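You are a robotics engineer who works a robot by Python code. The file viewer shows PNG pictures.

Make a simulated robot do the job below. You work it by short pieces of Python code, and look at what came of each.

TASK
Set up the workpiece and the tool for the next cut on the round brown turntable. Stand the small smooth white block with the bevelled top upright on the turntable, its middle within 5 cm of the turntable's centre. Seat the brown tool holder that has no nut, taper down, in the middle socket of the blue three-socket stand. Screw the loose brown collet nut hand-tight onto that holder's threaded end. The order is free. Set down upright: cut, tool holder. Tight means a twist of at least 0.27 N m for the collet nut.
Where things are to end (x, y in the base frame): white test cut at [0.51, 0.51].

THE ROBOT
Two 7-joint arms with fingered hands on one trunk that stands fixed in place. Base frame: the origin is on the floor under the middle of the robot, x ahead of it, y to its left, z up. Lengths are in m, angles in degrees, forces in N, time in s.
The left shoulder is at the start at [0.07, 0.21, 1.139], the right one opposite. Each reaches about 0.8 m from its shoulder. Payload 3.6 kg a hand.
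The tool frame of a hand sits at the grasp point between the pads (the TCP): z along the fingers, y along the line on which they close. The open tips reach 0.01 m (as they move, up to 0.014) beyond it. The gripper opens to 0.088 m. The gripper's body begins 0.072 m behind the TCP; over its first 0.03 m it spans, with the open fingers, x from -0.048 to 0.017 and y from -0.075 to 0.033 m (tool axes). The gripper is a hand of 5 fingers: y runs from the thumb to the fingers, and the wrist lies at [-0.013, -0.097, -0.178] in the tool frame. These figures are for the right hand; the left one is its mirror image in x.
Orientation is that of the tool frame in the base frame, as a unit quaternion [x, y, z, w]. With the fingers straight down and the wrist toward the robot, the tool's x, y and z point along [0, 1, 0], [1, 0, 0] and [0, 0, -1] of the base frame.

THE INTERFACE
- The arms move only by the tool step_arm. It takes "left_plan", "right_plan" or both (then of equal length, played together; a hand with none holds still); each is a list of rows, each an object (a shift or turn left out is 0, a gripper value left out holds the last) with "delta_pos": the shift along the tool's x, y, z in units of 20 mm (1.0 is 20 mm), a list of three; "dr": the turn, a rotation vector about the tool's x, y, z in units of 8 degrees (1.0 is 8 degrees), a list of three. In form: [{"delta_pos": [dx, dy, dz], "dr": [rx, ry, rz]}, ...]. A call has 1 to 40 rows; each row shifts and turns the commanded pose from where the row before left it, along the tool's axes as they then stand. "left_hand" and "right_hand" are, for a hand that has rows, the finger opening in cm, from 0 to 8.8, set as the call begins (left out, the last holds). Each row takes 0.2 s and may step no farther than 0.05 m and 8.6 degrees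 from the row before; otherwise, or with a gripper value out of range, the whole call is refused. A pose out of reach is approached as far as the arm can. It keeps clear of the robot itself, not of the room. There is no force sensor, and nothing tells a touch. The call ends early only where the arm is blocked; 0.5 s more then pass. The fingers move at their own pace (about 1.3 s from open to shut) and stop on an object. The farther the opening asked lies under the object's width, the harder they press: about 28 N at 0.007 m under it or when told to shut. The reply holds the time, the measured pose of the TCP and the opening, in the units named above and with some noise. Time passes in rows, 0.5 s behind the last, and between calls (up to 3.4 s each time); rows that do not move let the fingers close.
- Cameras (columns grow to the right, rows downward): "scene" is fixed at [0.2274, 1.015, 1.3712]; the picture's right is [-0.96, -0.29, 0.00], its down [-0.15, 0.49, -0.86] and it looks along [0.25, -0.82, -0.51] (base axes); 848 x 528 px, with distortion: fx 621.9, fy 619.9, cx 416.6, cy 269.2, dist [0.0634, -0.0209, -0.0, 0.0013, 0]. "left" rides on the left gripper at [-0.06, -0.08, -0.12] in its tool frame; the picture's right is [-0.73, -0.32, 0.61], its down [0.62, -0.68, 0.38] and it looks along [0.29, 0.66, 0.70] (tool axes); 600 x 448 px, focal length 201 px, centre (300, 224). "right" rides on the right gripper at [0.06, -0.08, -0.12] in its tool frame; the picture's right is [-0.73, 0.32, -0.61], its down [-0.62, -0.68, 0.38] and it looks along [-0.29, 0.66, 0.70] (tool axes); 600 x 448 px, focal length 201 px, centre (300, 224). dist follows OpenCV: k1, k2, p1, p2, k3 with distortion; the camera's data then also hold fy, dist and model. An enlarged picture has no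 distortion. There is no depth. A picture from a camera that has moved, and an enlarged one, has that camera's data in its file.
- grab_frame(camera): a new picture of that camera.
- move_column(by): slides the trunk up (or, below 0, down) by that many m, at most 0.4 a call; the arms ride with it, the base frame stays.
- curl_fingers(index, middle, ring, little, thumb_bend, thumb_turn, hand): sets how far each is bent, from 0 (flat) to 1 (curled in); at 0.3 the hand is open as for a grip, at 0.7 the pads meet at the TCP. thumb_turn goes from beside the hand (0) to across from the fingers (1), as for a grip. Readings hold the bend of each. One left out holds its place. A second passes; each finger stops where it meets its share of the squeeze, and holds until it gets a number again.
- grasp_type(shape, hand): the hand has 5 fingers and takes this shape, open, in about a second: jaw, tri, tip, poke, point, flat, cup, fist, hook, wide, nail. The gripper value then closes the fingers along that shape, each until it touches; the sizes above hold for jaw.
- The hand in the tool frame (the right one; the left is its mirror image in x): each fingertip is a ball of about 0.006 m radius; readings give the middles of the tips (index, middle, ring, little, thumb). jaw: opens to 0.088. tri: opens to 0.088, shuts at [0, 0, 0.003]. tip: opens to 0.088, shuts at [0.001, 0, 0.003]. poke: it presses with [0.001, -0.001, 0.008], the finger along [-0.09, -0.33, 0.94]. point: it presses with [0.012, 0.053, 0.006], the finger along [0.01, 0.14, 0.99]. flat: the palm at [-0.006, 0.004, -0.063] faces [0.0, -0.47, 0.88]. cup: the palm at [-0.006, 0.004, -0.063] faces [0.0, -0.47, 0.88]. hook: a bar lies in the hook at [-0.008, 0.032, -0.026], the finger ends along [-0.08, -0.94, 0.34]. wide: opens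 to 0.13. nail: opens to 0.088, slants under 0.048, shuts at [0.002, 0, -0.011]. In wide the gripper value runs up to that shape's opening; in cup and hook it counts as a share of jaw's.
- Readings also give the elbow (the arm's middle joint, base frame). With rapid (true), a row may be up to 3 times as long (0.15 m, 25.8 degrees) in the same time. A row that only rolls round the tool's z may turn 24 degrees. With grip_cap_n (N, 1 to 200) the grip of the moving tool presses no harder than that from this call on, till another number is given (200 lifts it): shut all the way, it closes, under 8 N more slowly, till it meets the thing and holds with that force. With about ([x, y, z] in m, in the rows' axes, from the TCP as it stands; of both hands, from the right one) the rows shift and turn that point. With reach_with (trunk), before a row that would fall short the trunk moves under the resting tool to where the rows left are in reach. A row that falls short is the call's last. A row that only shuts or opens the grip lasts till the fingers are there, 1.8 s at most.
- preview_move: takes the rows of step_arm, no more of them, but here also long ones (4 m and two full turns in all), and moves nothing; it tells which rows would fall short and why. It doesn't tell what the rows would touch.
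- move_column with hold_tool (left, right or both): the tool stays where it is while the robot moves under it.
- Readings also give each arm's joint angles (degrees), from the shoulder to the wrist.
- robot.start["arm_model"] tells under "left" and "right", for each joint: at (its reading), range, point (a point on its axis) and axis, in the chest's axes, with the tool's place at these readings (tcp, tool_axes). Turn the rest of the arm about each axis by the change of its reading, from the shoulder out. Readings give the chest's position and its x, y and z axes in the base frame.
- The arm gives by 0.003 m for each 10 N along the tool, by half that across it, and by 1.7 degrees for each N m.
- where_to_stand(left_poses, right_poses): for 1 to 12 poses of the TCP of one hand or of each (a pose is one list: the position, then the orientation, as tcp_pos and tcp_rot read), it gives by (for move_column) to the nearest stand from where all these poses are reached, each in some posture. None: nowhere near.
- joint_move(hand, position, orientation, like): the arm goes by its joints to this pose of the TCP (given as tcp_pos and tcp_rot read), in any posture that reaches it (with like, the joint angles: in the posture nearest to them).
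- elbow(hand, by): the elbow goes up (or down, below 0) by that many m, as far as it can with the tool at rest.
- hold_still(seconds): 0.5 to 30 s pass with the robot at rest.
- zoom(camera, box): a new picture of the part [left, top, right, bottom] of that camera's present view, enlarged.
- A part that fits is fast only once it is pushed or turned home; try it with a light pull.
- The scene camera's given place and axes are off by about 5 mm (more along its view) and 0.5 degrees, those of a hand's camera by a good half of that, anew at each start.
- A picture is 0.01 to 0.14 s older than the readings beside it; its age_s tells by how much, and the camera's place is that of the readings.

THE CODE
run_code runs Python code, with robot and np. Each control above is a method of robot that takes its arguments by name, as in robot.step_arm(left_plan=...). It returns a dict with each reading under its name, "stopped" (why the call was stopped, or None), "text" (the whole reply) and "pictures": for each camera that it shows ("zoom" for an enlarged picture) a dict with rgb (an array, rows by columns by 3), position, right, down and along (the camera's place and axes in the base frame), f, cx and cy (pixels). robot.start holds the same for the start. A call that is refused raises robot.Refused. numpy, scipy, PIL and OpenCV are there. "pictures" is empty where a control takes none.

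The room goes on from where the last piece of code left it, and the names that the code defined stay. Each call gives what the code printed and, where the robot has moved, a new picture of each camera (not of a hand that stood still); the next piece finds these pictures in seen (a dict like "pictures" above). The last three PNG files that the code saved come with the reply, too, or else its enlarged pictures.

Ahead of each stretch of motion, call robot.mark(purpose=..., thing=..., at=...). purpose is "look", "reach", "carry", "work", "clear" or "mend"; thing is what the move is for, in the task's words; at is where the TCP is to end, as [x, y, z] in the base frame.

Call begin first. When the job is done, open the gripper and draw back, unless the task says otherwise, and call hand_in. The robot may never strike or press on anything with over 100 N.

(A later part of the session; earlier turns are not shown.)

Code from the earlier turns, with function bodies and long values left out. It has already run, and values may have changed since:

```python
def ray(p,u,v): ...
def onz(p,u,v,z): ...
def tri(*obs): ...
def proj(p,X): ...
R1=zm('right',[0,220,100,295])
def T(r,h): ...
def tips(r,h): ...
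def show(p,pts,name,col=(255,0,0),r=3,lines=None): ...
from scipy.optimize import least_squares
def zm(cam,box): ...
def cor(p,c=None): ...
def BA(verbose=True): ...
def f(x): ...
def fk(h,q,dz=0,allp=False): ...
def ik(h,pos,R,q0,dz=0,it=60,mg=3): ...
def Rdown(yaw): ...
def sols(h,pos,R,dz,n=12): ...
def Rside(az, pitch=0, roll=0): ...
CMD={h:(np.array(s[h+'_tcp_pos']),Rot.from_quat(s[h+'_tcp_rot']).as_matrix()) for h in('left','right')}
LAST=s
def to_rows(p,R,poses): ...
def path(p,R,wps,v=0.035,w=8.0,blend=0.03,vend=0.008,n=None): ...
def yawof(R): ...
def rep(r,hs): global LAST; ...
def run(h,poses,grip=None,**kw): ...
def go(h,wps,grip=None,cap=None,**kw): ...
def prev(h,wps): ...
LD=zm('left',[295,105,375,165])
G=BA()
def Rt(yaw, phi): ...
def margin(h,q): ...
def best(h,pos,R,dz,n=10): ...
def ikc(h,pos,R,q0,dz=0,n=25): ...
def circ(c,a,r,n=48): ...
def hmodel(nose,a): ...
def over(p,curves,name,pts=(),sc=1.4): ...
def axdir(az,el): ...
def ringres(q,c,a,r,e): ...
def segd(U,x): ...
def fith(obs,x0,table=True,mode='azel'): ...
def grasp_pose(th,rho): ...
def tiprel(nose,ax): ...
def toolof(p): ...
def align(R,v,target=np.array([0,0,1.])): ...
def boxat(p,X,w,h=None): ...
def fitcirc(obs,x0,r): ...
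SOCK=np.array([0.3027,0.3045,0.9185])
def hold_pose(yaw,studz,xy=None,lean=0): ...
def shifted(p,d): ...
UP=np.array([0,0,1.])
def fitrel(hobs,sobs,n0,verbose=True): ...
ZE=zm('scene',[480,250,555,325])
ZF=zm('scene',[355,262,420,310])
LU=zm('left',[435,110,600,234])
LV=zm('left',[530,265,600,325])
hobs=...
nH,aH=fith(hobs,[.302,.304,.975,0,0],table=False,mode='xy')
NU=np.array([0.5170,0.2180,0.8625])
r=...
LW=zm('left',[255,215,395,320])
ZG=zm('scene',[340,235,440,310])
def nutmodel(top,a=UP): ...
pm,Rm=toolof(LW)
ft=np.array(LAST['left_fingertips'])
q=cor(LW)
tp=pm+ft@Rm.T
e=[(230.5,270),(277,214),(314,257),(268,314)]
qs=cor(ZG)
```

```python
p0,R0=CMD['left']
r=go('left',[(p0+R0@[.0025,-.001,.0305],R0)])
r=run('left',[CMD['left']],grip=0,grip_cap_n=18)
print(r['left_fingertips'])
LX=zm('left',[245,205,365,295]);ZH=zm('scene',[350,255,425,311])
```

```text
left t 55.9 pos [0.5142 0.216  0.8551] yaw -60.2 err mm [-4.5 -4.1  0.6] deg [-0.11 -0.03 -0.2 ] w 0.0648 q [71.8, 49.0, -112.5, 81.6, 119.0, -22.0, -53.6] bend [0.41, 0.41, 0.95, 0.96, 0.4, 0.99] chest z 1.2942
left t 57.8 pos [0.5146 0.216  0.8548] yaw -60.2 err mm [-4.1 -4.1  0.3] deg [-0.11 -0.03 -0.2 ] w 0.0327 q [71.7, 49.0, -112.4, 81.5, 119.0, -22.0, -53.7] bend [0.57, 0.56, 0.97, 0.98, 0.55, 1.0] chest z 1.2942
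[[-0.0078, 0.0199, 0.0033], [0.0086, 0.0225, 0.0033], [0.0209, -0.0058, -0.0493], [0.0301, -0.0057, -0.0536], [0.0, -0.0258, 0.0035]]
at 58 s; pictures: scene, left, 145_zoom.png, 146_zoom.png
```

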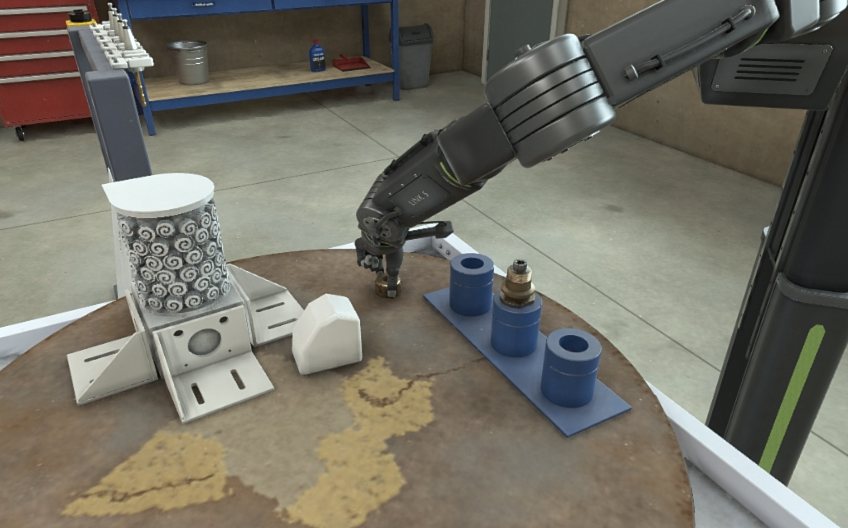

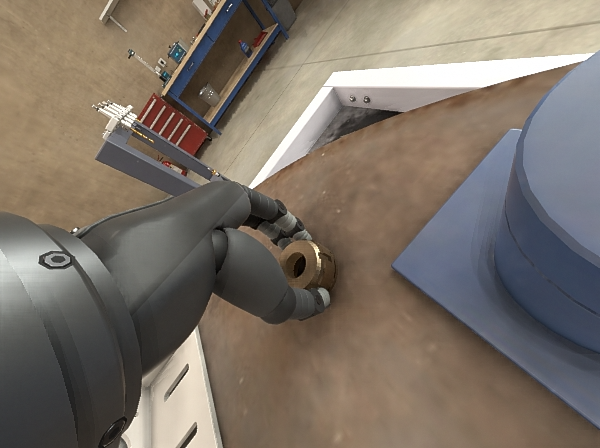

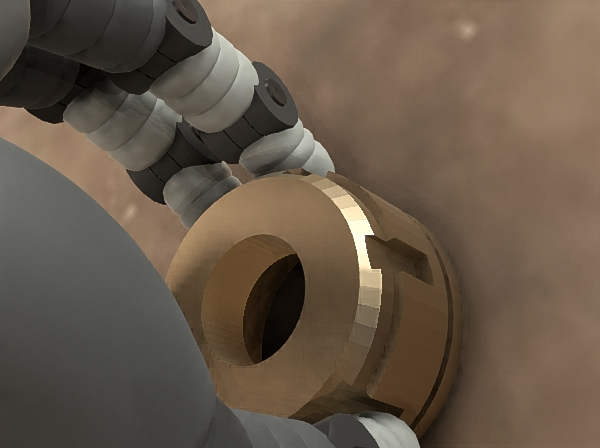

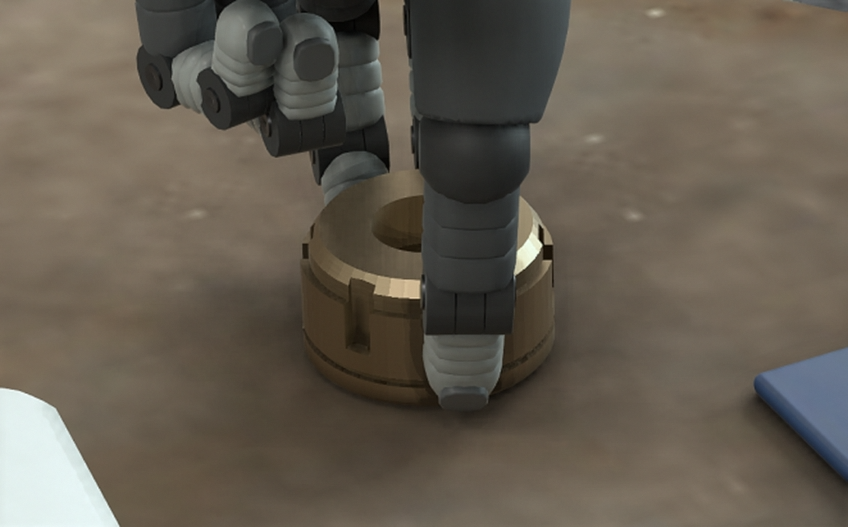

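```python
print(fk('left',[78.3,51.1,-116.5,86.9,116.8,-22.3,-48.2],.155)[0],fk('left',[71.8,49.0,-112.5,81.6,119.0,-22.0,-53.6],.155)[0],CMD['left'][0],toolof(LX)[0])
def fitnut(obs,x0,fixz=None,fixa=False):
    def f(x):
        a=np.r_[x[3:5],1];a/=np.linalg.norm(a);r=[]
        for p,dep,rad,e in obs:
            U=proj(cor(p),circ(x[:3]-dep*a,a,rad,90));r+=[segd(U,np.array(u,float))/1.5 for u in e]
        if fixz is not None:r.append((x[2]-fixz)/.0005)
        r+=list(x[3:5]/(.01 if fixa else .15))
        return np.array(r)
    o=least_squares(f,np.r_[x0,0,0],x_scale=[.001]*3+[.02]*2,loss='soft_l1');x=o.x;a=np.r_[x[3:5],1];a/=np.linalg.norm(a)
    print('nut',x[:3],a,'sd',np.sqrt(np.diag(np.linalg.inv(o.jac.T@o.jac))),'res',o.fun.round(1));return x[:3],a
pm,Rm=toolof(LX)
ob=[(LX,0,.0094,[(201,313),(262,234),(305,285),(243,366)]),(LX,0,.0182,[(282,177),(359,280),(333,365),(185,235)])]
for fz in(None,.863):
    c,a=fitnut(ob,NU,fz,fz is not None);print('tool',Rm.T@(c-pm),Rm.T@a)
over(LX,nutmodel(c,a),'a.png',pm+np.array(LAST['left_fingertips'])[[0,1,4]]@Rm.T,sc=2)
```

```text
[0.5119 0.2144 0.8874] [0.5128 0.2154 0.8567] [0.5187 0.2201 0.8545] [0.5176 0.2177 0.8542]
nut [0.517  0.2214 0.8641] [ 0.0004 -0.0161  0.9999] sd [0.0014 0.0006 0.0017 0.0194 0.0327] res [-0.4  0.   0.3  0.5 -0.2  0.2 -0.7  0.5  0.  -0.1]
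tool [ 0.0013 -0.0035 -0.0099] [-0.0077  0.0127 -0.9999]
nut [0.5178 0.2211 0.8631] [-0.0024  0.0003  1.    ] sd [0.0004 0.0002 0.0005 0.0086 0.0094] res [ 0.   0.1  0.4  0.8  0.1  0.5 -0.8  0.4  0.3 -0.2  0. ]
tool [ 0.0018 -0.0029 -0.0089] [-0.002 -0.003 -1.   ]
at 58 s; pictures: a.png
```

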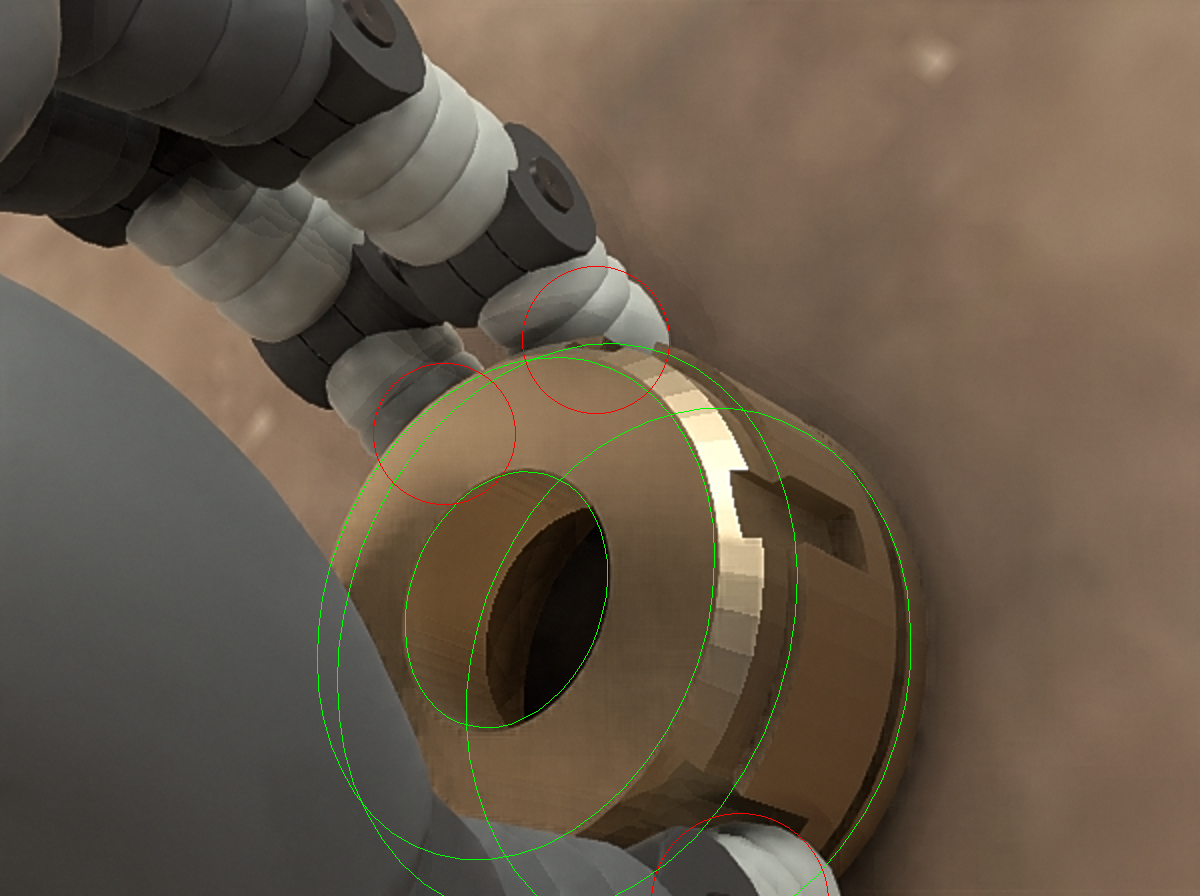

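```python
CT=np.array([.0015,-.003,-.009]);BIAS=np.array([.0012,.0018,0])   # my command frame minus the pictures' frame
HN=np.array([.3025,.3040,.9755])
robot.mark(purpose='carry',thing='brown collet nut',at=[0.3025,0.304,0.975])
R1_=Rdown(-45);ph=HN+[0,0,.0225+.005]-R1_@CT+BIAS;print(ph)
p0,R0=CMD['left']
r=go('left',[(p0+[0,0,.05],R0),(np.array([.43,.255,1.015]),Rdown(-54)),(ph+[0,0,.022],R1_),(ph,R1_)],v=.032)
print(r['left_fingertips'])
LY=zm('left',[255,225,395,330]);ZI=zm('scene',[480,215,560,310]);print(toolof(LY)[0])
```

```text
[0.3048 0.3026 0.994 ]
left t 61.0 pos [0.3023 0.3006 0.9965] yaw -45.0 err mm [-2.5 -2.   2.5] deg [-0.19  0.17  0.03] w 0.0308 q [93.8, 108.1, -121.8, 138.7, 78.1, -36.8, -17.0] bend [0.57, 0.56, 1.0, 1.0, 0.55, 1.0] chest z 1.2938
[[-0.0064, 0.0199, 0.0025], [0.0072, 0.0218, 0.0027], [0.0207, -0.0036, -0.0547], [0.0311, -0.0039, -0.0587], [0.0, -0.0258, 0.0035]]
[0.3041 0.2994 0.9966]
at 61 s; pictures: scene, left, 149_zoom.png, 150_zoom.png
```

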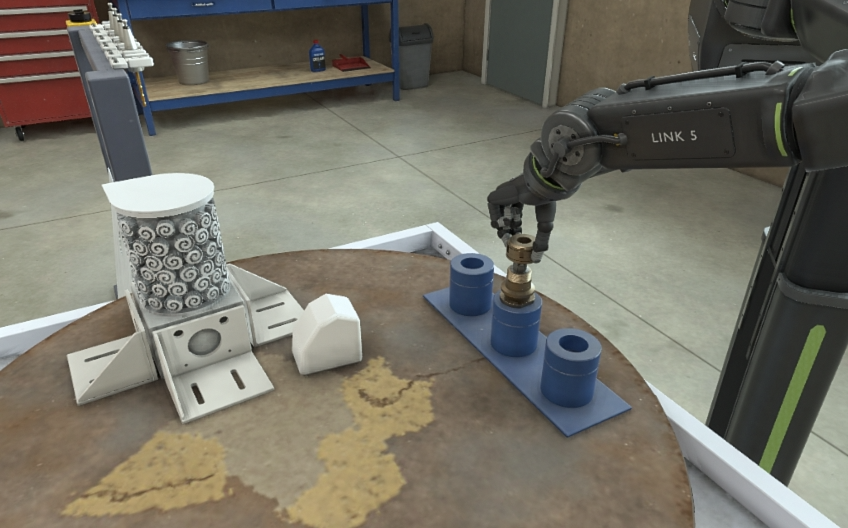

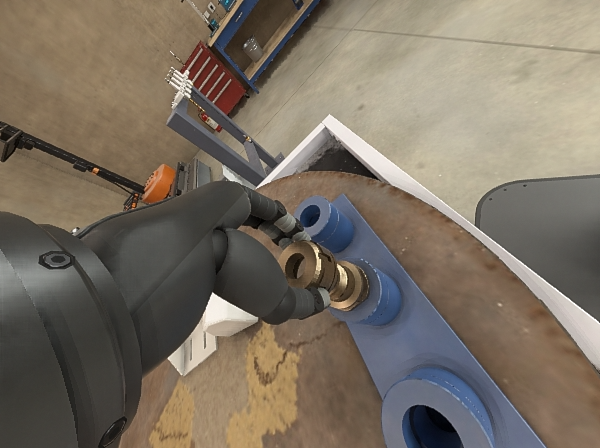

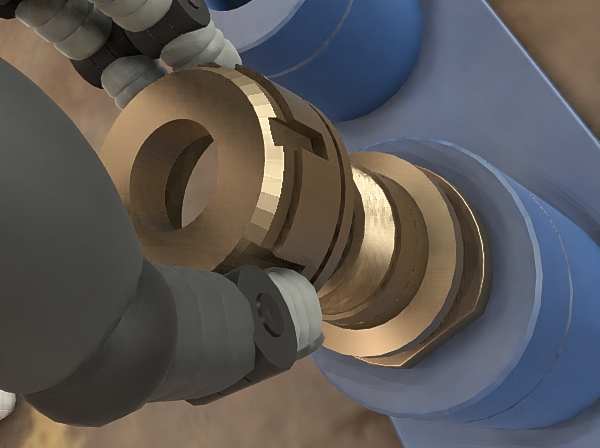

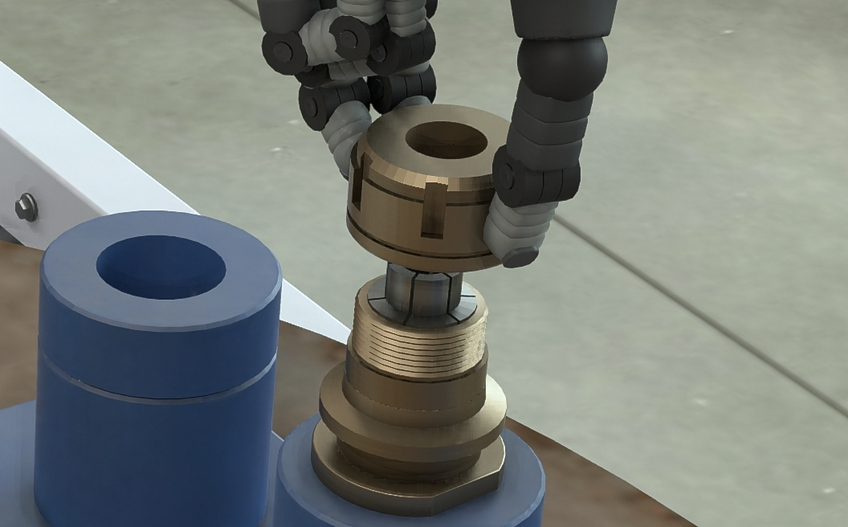

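```python
ZJ=zm('scene',[492,228,548,284]);LZ=zm('left',[270,232,345,302]);LA2=zm('left',[318,250,398,330])
```

```text
at 61 s; pictures: 152_zoom.png, 153_zoom.png, 154_zoom.png
```

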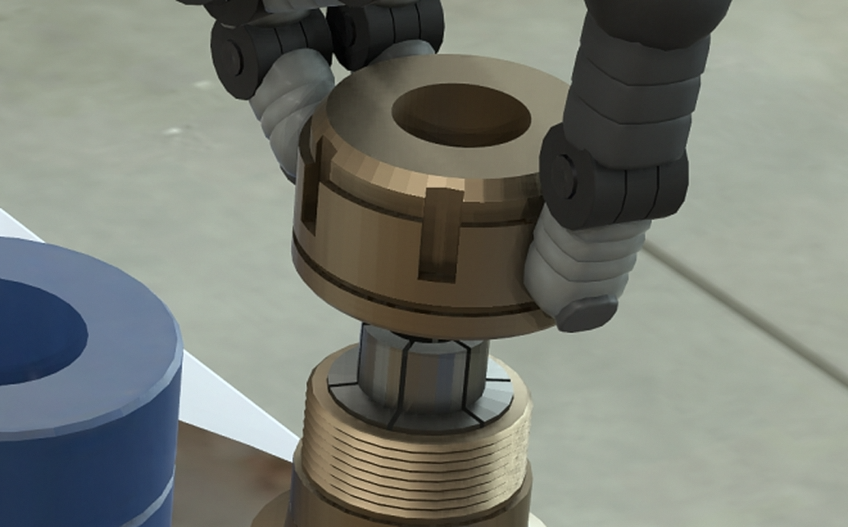

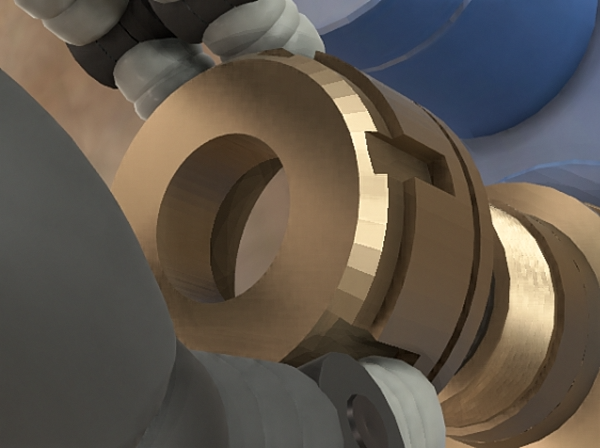

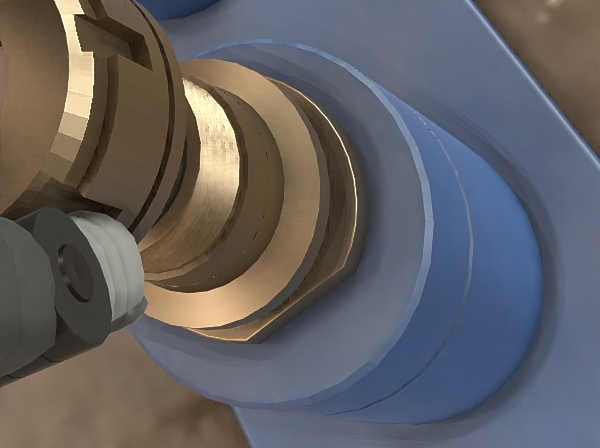

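```python
def fitboth(nobs,hobs,c0):
    def f(x):
        a=np.r_[x[3:5],1];a/=np.linalg.norm(a);d=x[5:8];H=x[8:11];r=list(d/0.002)+[(H[2]-HN[2])/.0007]
        for p,dep,rad,e in nobs:
            U=proj(shifted(p,d),circ(x[:3]-dep*a,a,rad*x[11],90));r+=[segd(U,np.array(u,float))/1.5 for u in e]
        for p,h,rad,e in hobs:
            U=proj(shifted(p,d),circ(H-(0.130-h)*UP,UP,rad,90));r+=[segd(U,np.array(u,float))/1.5 for u in e]
        return np.array(r+[(x[11]-1)/.01])
    o=least_squares(f,np.r_[c0,0,0,0,0,0,HN,1],x_scale=[.001]*3+[.02]*2+[.001]*6+[.01],loss='soft_l1');x=o.x
    C_=np.linalg.inv(o.jac.T@o.jac);a=np.r_[x[3:5],1];a/=np.linalg.norm(a)
    print('nut top',x[:3],'axis',a,'cam off',x[5:8],'holder',x[8:11],'scale',x[11],'\nres',o.fun.round(1))
    print('nut top - nose',x[:3]-x[8:11],'sd',[np.sqrt(C_[i,i]+C_[8+i,8+i]-2*C_[i,8+i]).round(4) for i in range(3)],'bottom - nose',x[:3]-.0225*a-x[8:11])
    return x[:3],a,x[5:8],x[8:11]
nobs=[(ZJ,0,.0094,[(392,110),(455,83),(531,120),(466,147)]),(ZJ,0,.0182,[(326,105),(450,54),(470,179),(380,160)]),
(LZ,0,.0094,[(157,235),(237,133),(290,192),(205,303)]),(LZ,0,.0182,[(255,59),(359,200),(320,318),(130,145)])]
hobs=[(ZJ,.1195,.0126,[(328,384),(420,434),(513,386),(389,429)]),(ZI,.0935,.0222,[(319,396),(410,450),(507,404)]),(ZJ,.130,.0089,[(411,341),(468,347)]),
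(LA2,.0935,.0222,[(205,59),(320,185),(290,280),(190,328)]),(LA2,.0935,.0169,[(284,180),(250,265),(190,292),(235,95)])]
cN,aN,dC,HNf=fitboth(nobs,hobs,HN+[0,0,.03])
pm,Rm=toolof(LZ);print('tool',Rm.T@(cN-dC-pm),Rm.T@aN)
cur=nutmodel(cN,aN)+hmodel(HNf,UP)[2:]
over(ZI,cur,'a.png');over(LY,[c-dC for c in cur],'b.png',sc=2)
```

```text
nut top [0.3009 0.3038 1.0078] axis [ 0.0061 -0.0017  1.    ] cam off [-0.001   0.0004  0.0009] holder [0.3031 0.3041 0.9756] scale 0.9946376367049787 
res [-0.5  0.2  0.4  0.1 -0.4 -0.  -0.4 -0.2  0.1 -0.2  0.4 -0.4 -0.3  0.1
  0.2  0.2 -0.  -0.4  0.1  0.2  0.2  0.7  1.5  0.5  1.   4.1 -0.  -6.7
 -0.9 -1.5  1.1  1.1  0.1 -1.4 -2.6 -0.4  0.3 -0.5]
nut top - nose [-0.0022 -0.0004  0.0322] sd [np.float64(0.0002), np.float64(0.0002), np.float64(0.0002)] bottom - nose [-0.0023 -0.0004  0.0097]
tool [ 0.0013 -0.0044 -0.0102] [ 0.0006  0.001  -1.    ]
at 61 s; pictures: a.png, b.png
```

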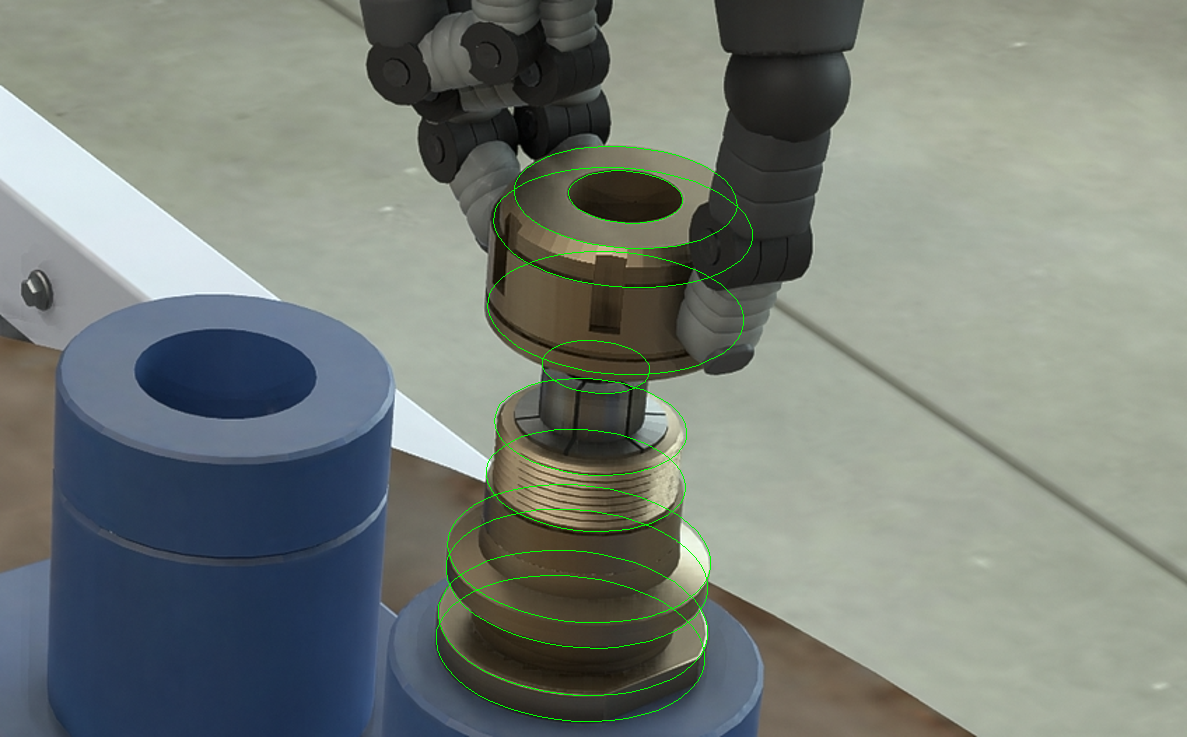

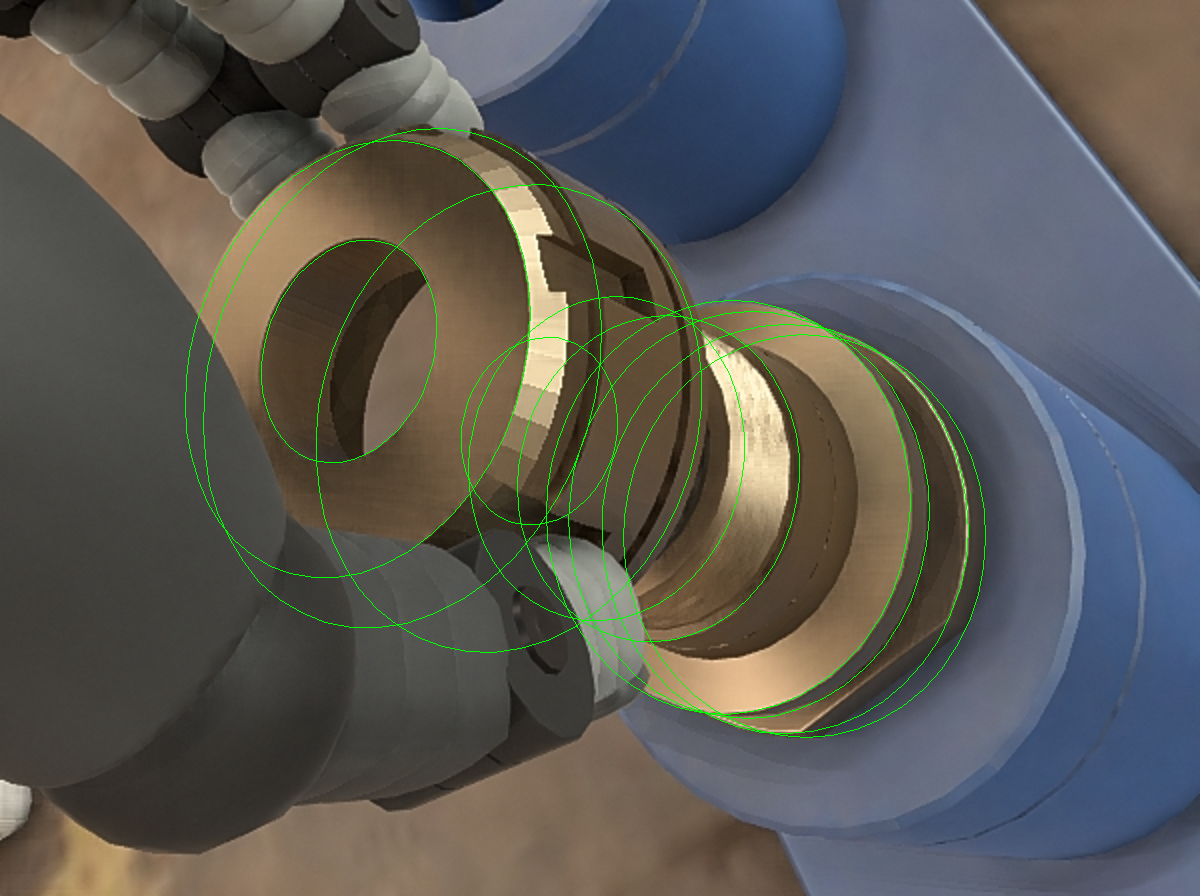

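```python
CT=Rm.T@(cN-dC-pm);HN=HNf.copy()
p0,R0=CMD['left'];c=np.array([.0025,.0004,0])
r=run('left',[(p0+c*f+[0,0,-d],R0) for f,d in[(.6,.003),(1,.008),(1,.013),(1,.017),(1,.020),(1,.022),(1,.023)]])
print(r['left_fingertips'])
ZJ=zm('scene',[490,238,546,298]);LZ=zm('left',[265,225,385,315]);print(toolof(LZ)[0])
```

```text
left t 62.7 pos [0.3066 0.2986 0.976 ] yaw -45.0 err mm [-0.7 -4.4  5. ] deg [0.02 0.26 0.03] w 0.0308 q [92.2, 104.6, -125.1, 135.9, 74.4, -32.1, -15.1] bend [0.57, 0.56, 1.0, 1.0, 0.55, 1.0] chest z 1.2937
[[-0.0064, 0.0199, 0.0025], [0.0072, 0.0218, 0.0027], [0.0207, -0.0036, -0.0547], [0.0311, -0.0039, -0.0587], [-0.0001, -0.0261, 0.0018]]
[0.3075 0.299  0.9766]
at 63 s; pictures: scene, left, 156_zoom.png, 157_zoom.png
```

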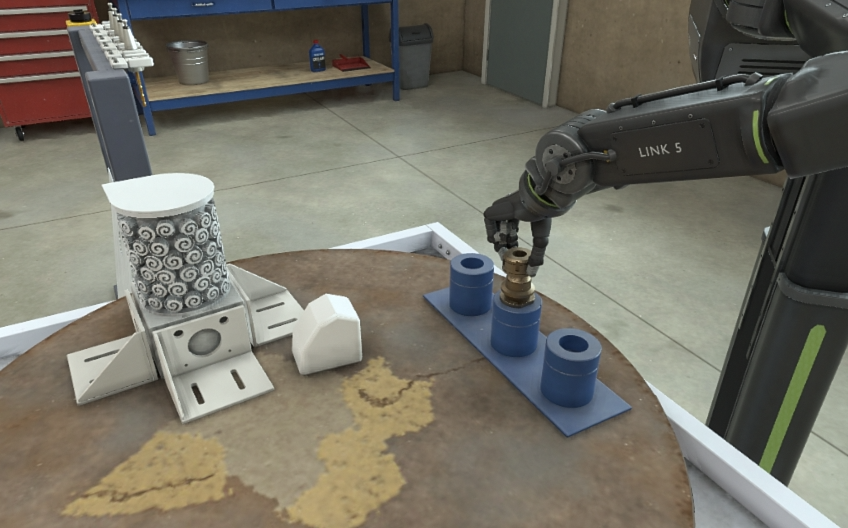

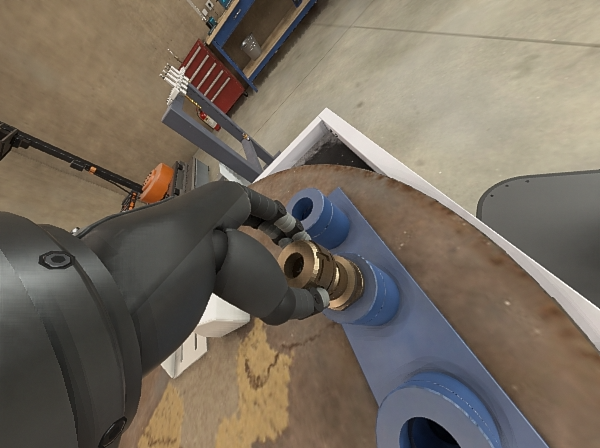

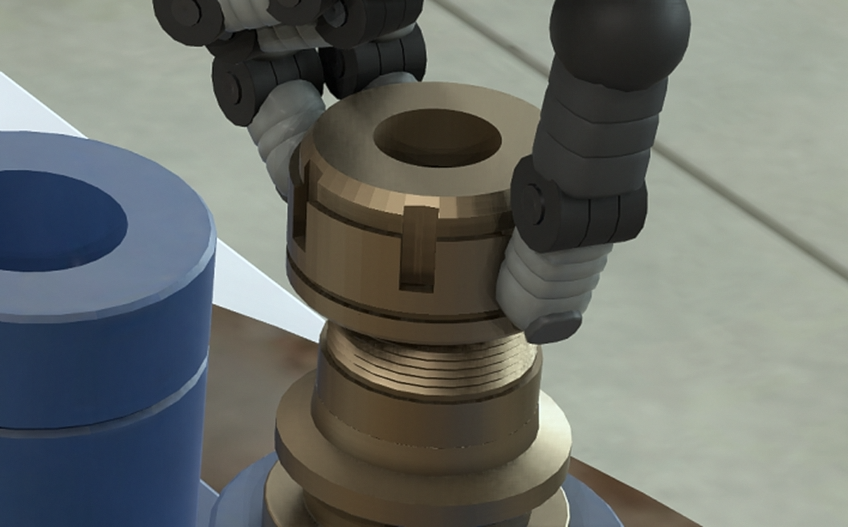

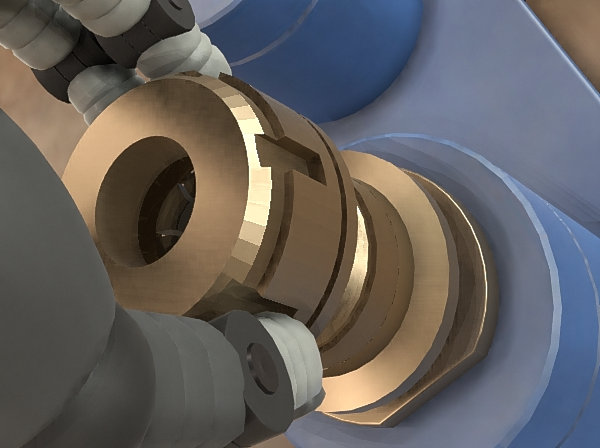

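```python
def nutz(p,u,v):
    o,d=ray(cor(p),u,v);t=((HN[:2]-o[:2])@d[:2])/(d[:2]@d[:2]);X=o+t*d
    print('nut top over nose %.2f mm, sideways %.2f mm'%((X[2]-HN[2])*1e3,np.cross(d[:2]/np.linalg.norm(d[:2]),X[:2]-HN[:2])*1e3));return X[2]
nutz(ZJ,437.5,138)
nobs=[(ZJ,0,.0094,[(373,134),(433,109),(502,142),(442,167)]),(ZJ,0,.0182,[(313,131),(430,82),(445,197),(365,181)]),
(LZ,0,.0094,[(95,215),(157,136),(196,183),(133,267)]),(LZ,0,.0182,[(170,77),(250,190),(220,278),(75,147)])]
hobs=[(ZJ,.0935,.0222,[(275,422),(415,508),(572,440)]),(LZ,.0935,.0222,[(360,152),(449,270),(415,368),(335,413)])]
cN,aN,dC,_=fitboth(nobs,hobs,HN+[0,0,.011])
pm,Rm=toolof(LZ);print('tool',Rm.T@(cN-dC-pm),Rm.T@aN)
```

```text
nut top over nose 12.28 mm, sideways 1.77 mm
nut top [0.3048 0.3046 0.988 ] axis [ 0.023  -0.0214  0.9995] cam off [-0.0015  0.0017  0.0005] holder [0.303  0.3055 0.9752] scale 0.9971896768252088 
res [-0.8  0.9  0.2 -0.5  0.1 -0.2 -0.4 -0.6 -0.1 -0.2  0.4 -0.6 -0.5 -0.3
 -0.8  0.   0.9 -0.2  0.8 -0.3 -0.3  0.5  0.1  0.1  0.1 -1.   0.3 -0.3]
nut top - nose [ 0.0018 -0.001   0.0128] sd [np.float64(0.0002), np.float64(0.0002), np.float64(0.0003)] bottom - nose [ 0.0013 -0.0005 -0.0097]
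tool [ 0.0019 -0.0036 -0.0109] [-0.0006  0.0242 -0.9997]
at 63 s; pictures: none, as the robot has not moved
```

```python
robot.mark(purpose='work',thing='brown collet nut',at=[0.303,0.304,0.975])
CT=np.array([.0017,-.0039,-.0105])
p0,R0=CMD['left'];AC=p0+R0@np.r_[CT[:2],0];print(AC)
def turnposes(A0,A1,y0,y1,step=8.3,ease=True):
    n=int(np.ceil(abs(y1-y0)/step))+(1 if ease else 0)
    w=np.ones(n)
    if ease and n>2: w[0]=w[-1]=.5
    f=np.cumsum(w)/w.sum();out=[]
    for a in f:
        R=Rdown(y0+(y1-y0)*a);b=min(1,a*3);A=np.r_[A0[:2]+(A1[:2]-A0[:2])*b,A0[2]+(A1[2]-A0[2])*a]
        out.append((A-R@np.r_[CT[:2],0],R))
    return out
A1=AC+[-.0013,.0005,0]
r=run('left',turnposes(AC,A1,-45,-115));AC=A1
print(r['left_fingertips'])
ZJ=zm('scene',[484,240,552,315]);LZ=zm('left',[265,225,385,315]);print(toolof(LZ)[0]-CMD['left'][0])
```

```text
[0.3057 0.307  0.971 ]
left t 65.2 pos [0.301  0.3014 0.9711] yaw -115.1 err mm [-0.2 -3.3  0.1] deg [-0.06  0.25 -0.07] w 0.0298 q [90.0, 84.8, -118.1, 117.6, 117.1, -64.2, -97.3] bend [0.57, 0.56, 1.0, 1.0, 0.55, 1.0] chest z 1.2919
[[-0.0064, 0.0199, 0.0025], [0.0079, 0.0207, 0.004], [0.0207, -0.0036, -0.0547], [0.0311, -0.0039, -0.0587], [-0.0001, -0.0261, 0.0018]]
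[ 0.0008 -0.004   0.0022]
at 65 s; pictures: scene, left, 160_zoom.png, 161_zoom.png
```

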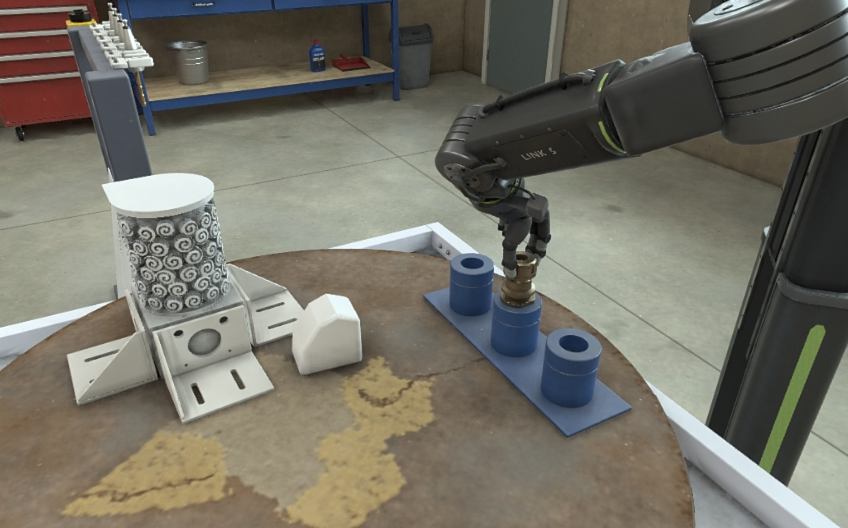

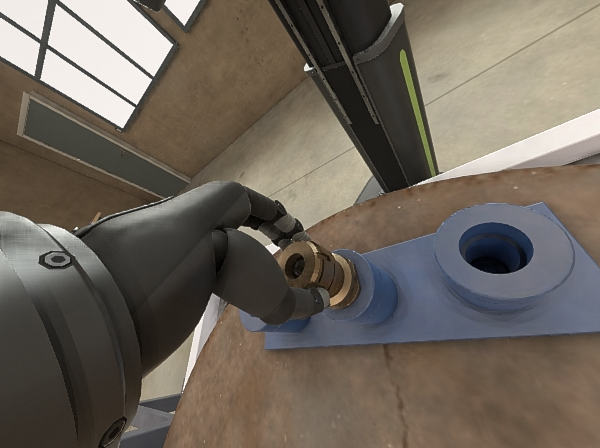

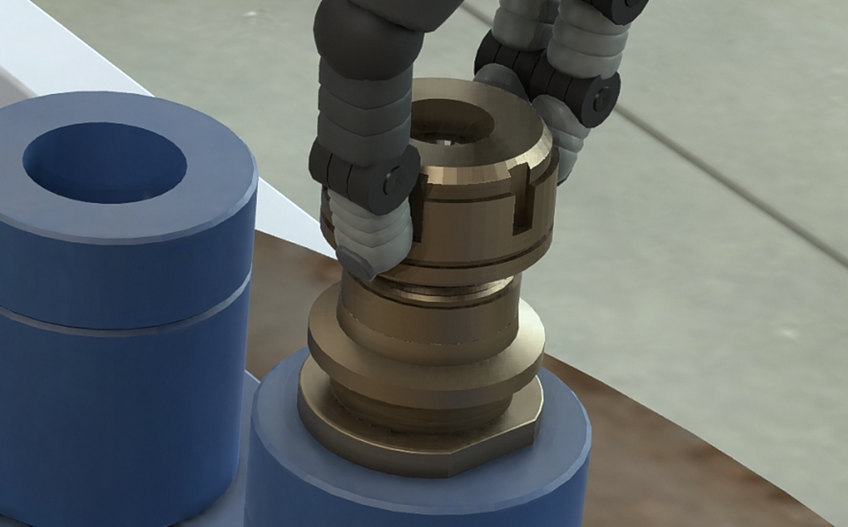

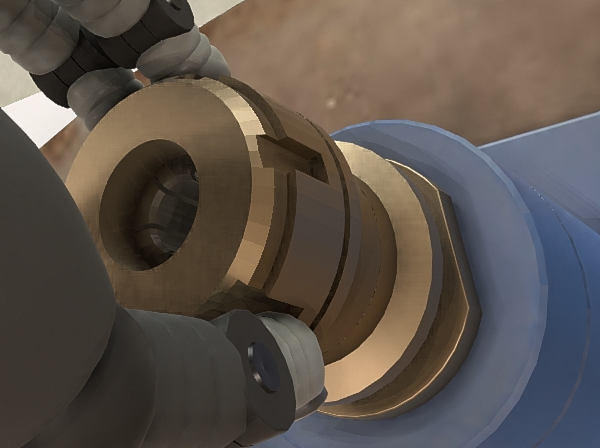

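```python
nutz(ZJ,442,121.5)
def flat(p,u,v):
    X=onz(cor(p),u,v,.9245)-HN;print('flat corner at azimuth %.1f, r %.4f'%(np.degrees(np.arctan2(X[1],X[0])),np.hypot(*X[:2])))
flat(ZE,454,381);flat(ZJ,447,453)
A1=AC+[0,0,-.002]
r=run('left',turnposes(AC,A1,-115,-195));AC=A1
print(r['left_fingertips'])
ZJ=zm('scene',[484,240,552,315]);LZ=zm('left',[265,225,385,315]);print(toolof(LZ)[0]-CMD['left'][0])
```

```text
nut top over nose 7.21 mm, sideways 0.11 mm
flat corner at azimuth 114.7, r 0.0217
flat corner at azimuth 112.6, r 0.0222
left t 67.9 pos [0.3006 0.3071 0.9695] yaw 165.0 err mm [-0.5 -3.   0.5] deg [-0.21  0.27  0.05] w 0.0294 q [107.3, 56.6, -141.9, 118.6, 105.8, -81.4, -144.4] bend [0.57, 0.56, 1.0, 1.0, 0.55, 1.0] chest z 1.2969
[[-0.0064, 0.0199, 0.0025], [0.0086, 0.0225, 0.0042], [0.0207, -0.0036, -0.0547], [0.0311, -0.0039, -0.0587], [0.001, -0.0261, 0.0023]]
[ 0.0007 -0.0024  0.002 ]
at 68 s; pictures: scene, left, 164_zoom.png, 165_zoom.png
```

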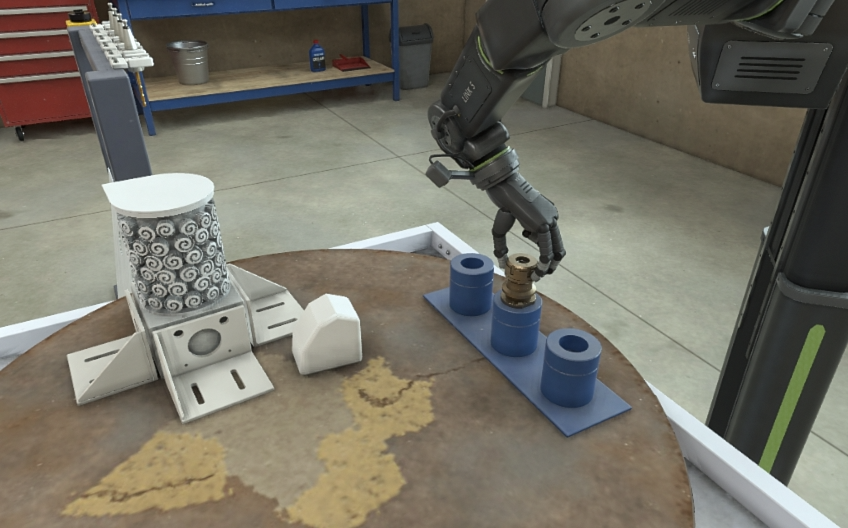

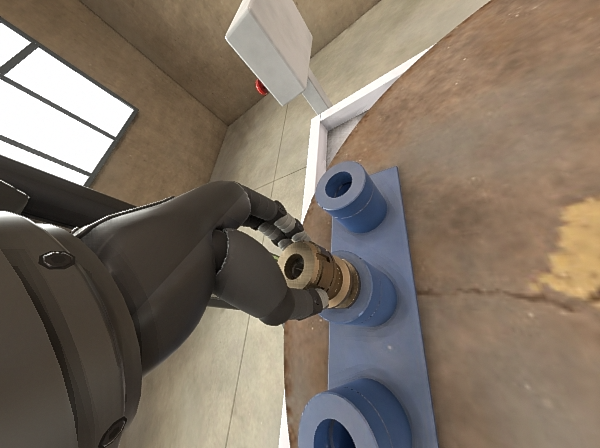

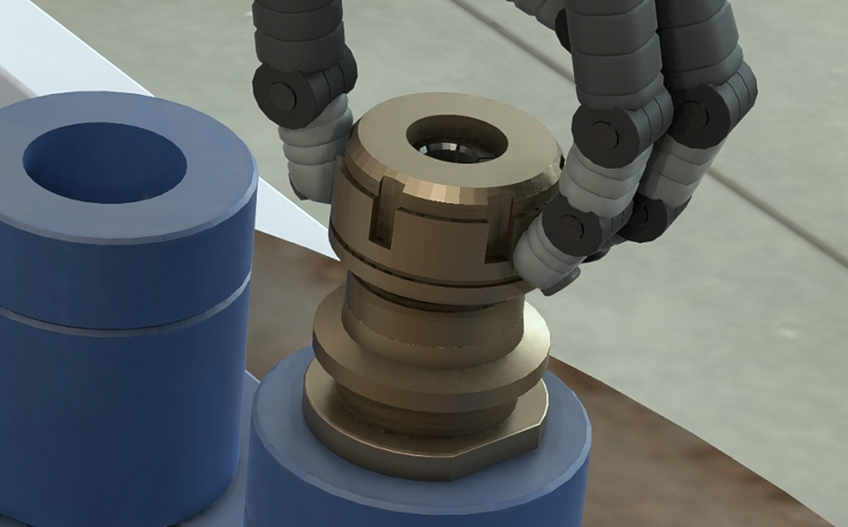

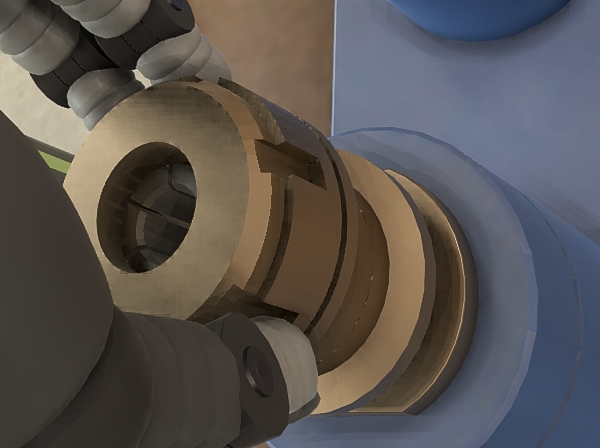

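```python
nutz(ZJ,457,139.5);flat(ZJ,453,457)
nobs=[(ZJ,0,.0094,[(406,136),(452,115),(508,143),(461,164)]),(ZJ,0,.0182,[(357,130),(450,92),(460,186),(556,150)]),
(LZ,0,.0094,[(97,218),(158,142),(197,190),(135,273)]),(LZ,0,.0182,[(172,82),(250,195),(222,280),(75,152)])]
hobs=[(ZJ,.0935,.0222,[(312,332),(425,397),(551,345)]),(LZ,.0935,.0222,[(352,153),(425,265),(400,355),(335,413)])]
cN,aN,dC,Hf=fitboth(nobs,hobs,HN+[0,0,.006])
pm,Rm=toolof(LZ);print('tool',Rm.T@(cN-dC-pm),Rm.T@aN,'nut-HN',cN-HN)
```

```text
nut top over nose 3.72 mm, sideways -2.90 mm
flat corner at azimuth 114.5, r 0.0237
nut top [0.3    0.3074 0.9814] axis [-0.0029 -0.0241  0.9997] cam off [-0.0047  0.0032  0.0006] holder [0.3013 0.3064 0.9752] scale 0.9963620508136207 
res [-2.4  1.6  0.3 -0.6 -0.8 -0.1 -0.1  0.4 -0.2  0.5 -0.4 -0.4 -0.5 -0.8
  0.   0.2  0.6  0.3 -0.3  0.1  0.6  0.6  0.2  0.4 -0.1 -1.4  1.5 -0.4]
nut top - nose [-0.0014  0.001   0.0063] sd [np.float64(0.0003), np.float64(0.0003), np.float64(0.0004)] bottom - nose [-0.0013  0.0015 -0.0162]
tool [ 0.0027 -0.0037 -0.0098] [ 0.029  -0.0016 -0.9996] nut-HN [-0.0031  0.0033  0.0058]
at 68 s; pictures: none, as the robot has not moved
```

```python
YT=np.array([-195,-115,-45.]);AT_=np.array([[.3077,.3040],[.3044,.3075],[.3053,.3068]])
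def acmd(y,z): return np.r_[np.interp(y,YT,AT_[:,0]),np.interp(y,YT,AT_[:,1]),z]
def npose(y,z):
    R=Rdown(y);return acmd(y,z)-R@np.r_[CT[:2],0],R
def back(y0,y1,z):
    p0,R0=CMD['left'];pe,Re=npose(y1,z);pm_=np.r_[.3040,.3045,(p0[2]+z)/2]
    poses=[(p0,R0),(pm_,Rdown(y0+7))]
    n=int(np.ceil((y1-11-y0-7)/20))
    poses+=[(pm_,Rdown(y)) for y in np.linspace(y0+7,y1-11,n+1)[1:]]
    poses+=[(pm_+(pe-pm_)*.7,Rdown(y1-3)),(pe,Re)]
    return run('left',poses,grip=6.2)
ZC_=0.9675
r=back(-195,-45,ZC_)
ZJ=zm('scene',[484,240,552,315]);LZ=zm('left',[265,225,385,315]);print(toolof(LZ)[0]-CMD['left'][0])
```

```text
left t 71.8 pos [0.3064 0.3002 0.9699] yaw -44.8 err mm [-0.5 -2.6  2.4] deg [-0.06 -0.15  0.18] w 0.0613 q [91.6, 103.5, -126.9, 135.1, 72.0, -29.6, -13.8] bend [0.41, 0.42, 0.95, 0.96, 0.43, 0.99] chest z 1.2969
[-0.0003 -0.0033  0.0042]
at 72 s; pictures: scene, left, 168_zoom.png, 169_zoom.png
```

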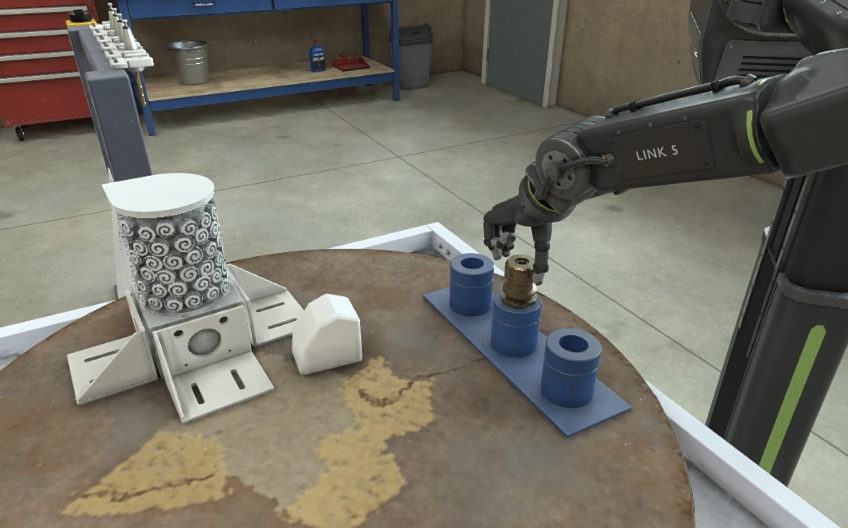

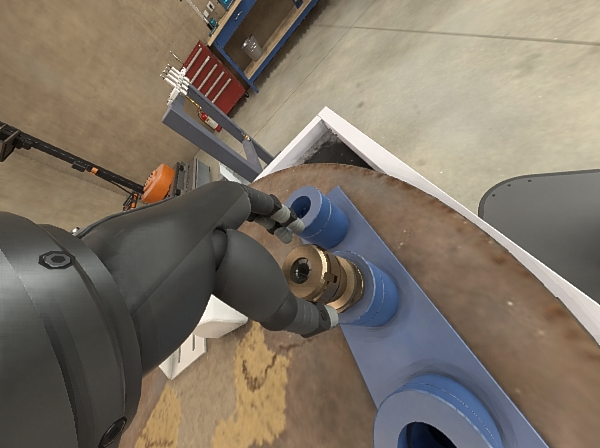

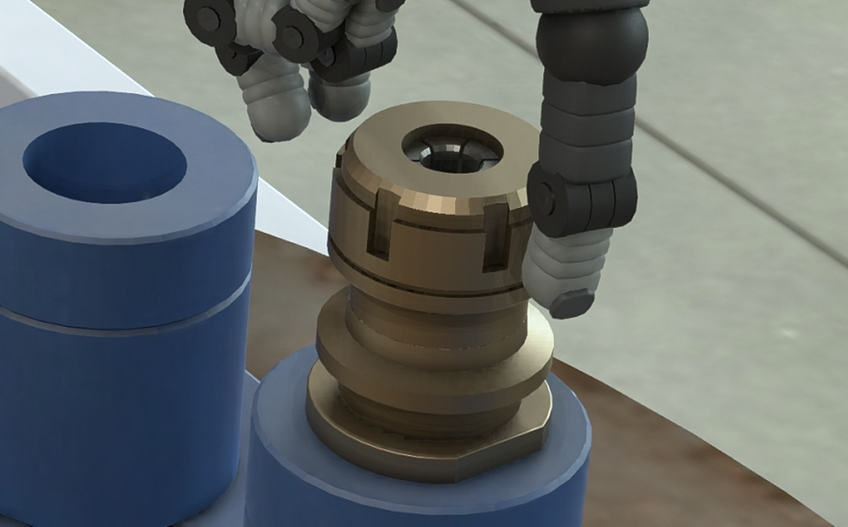

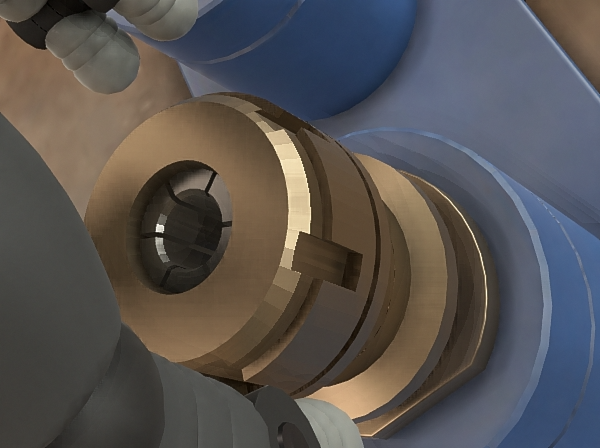

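```python
nobs=[(ZJ,0,.0094,[(401,146),(449,124),(504,151),(456,173)]),(ZJ,0,.0182,[(353,142),(448,101),(455,197),(390,183)]),
(LZ,0,.0094,[(128,240),(191,160),(234,208),(166,294)]),(LZ,0,.0182,[(205,102),(288,205),(250,315),(105,170),(160,363)])]
hobs=[(ZJ,.0935,.0222,[(316,335),(430,401),(555,348)]),(LZ,.0935,.0222,[(362,155),(447,270),(410,372),(350,417)])]
cN,aN,dC,Hf=fitboth(nobs,hobs,HN+[0,0,.004])
pm,Rm=toolof(LZ);print('tool',Rm.T@(cN-dC-pm),Rm.T@aN,'nut-HN',cN-HN)
flat(ZJ,458,458)
ZK=zm('scene',[500,250,540,290]);LB2=zm('left',[283,252,323,288])
```

```text
nut top [0.3003 0.3075 0.9794] axis [ 0.016  -0.0135  0.9998] cam off [-0.0015  0.0021  0.0014] holder [0.3006 0.3074 0.9752] scale 1.0047342831717965 
res [-0.7  1.1  0.7 -0.6  0.1 -0.1 -1.  -0.3 -0.2  0.3 -0.1  0.  -0.6  0.2
  0.9  0.3  0.1 -0.  -0.4  0.3  1.  -0.1  0.9  0.8 -0.4  0.3 -3.  -0.1
  0.5]
nut top - nose [-0.0003  0.0001  0.0042] sd [np.float64(0.0003), np.float64(0.0002), np.float64(0.0004)] bottom - nose [-0.0006  0.0004 -0.0182]
tool [ 0.0008 -0.0075 -0.0063] [ 0.0024  0.0212 -0.9998] nut-HN [-0.0027  0.0034  0.0038]
flat corner at azimuth 116.5, r 0.0242
at 72 s; pictures: 171_zoom.png, 172_zoom.png
```

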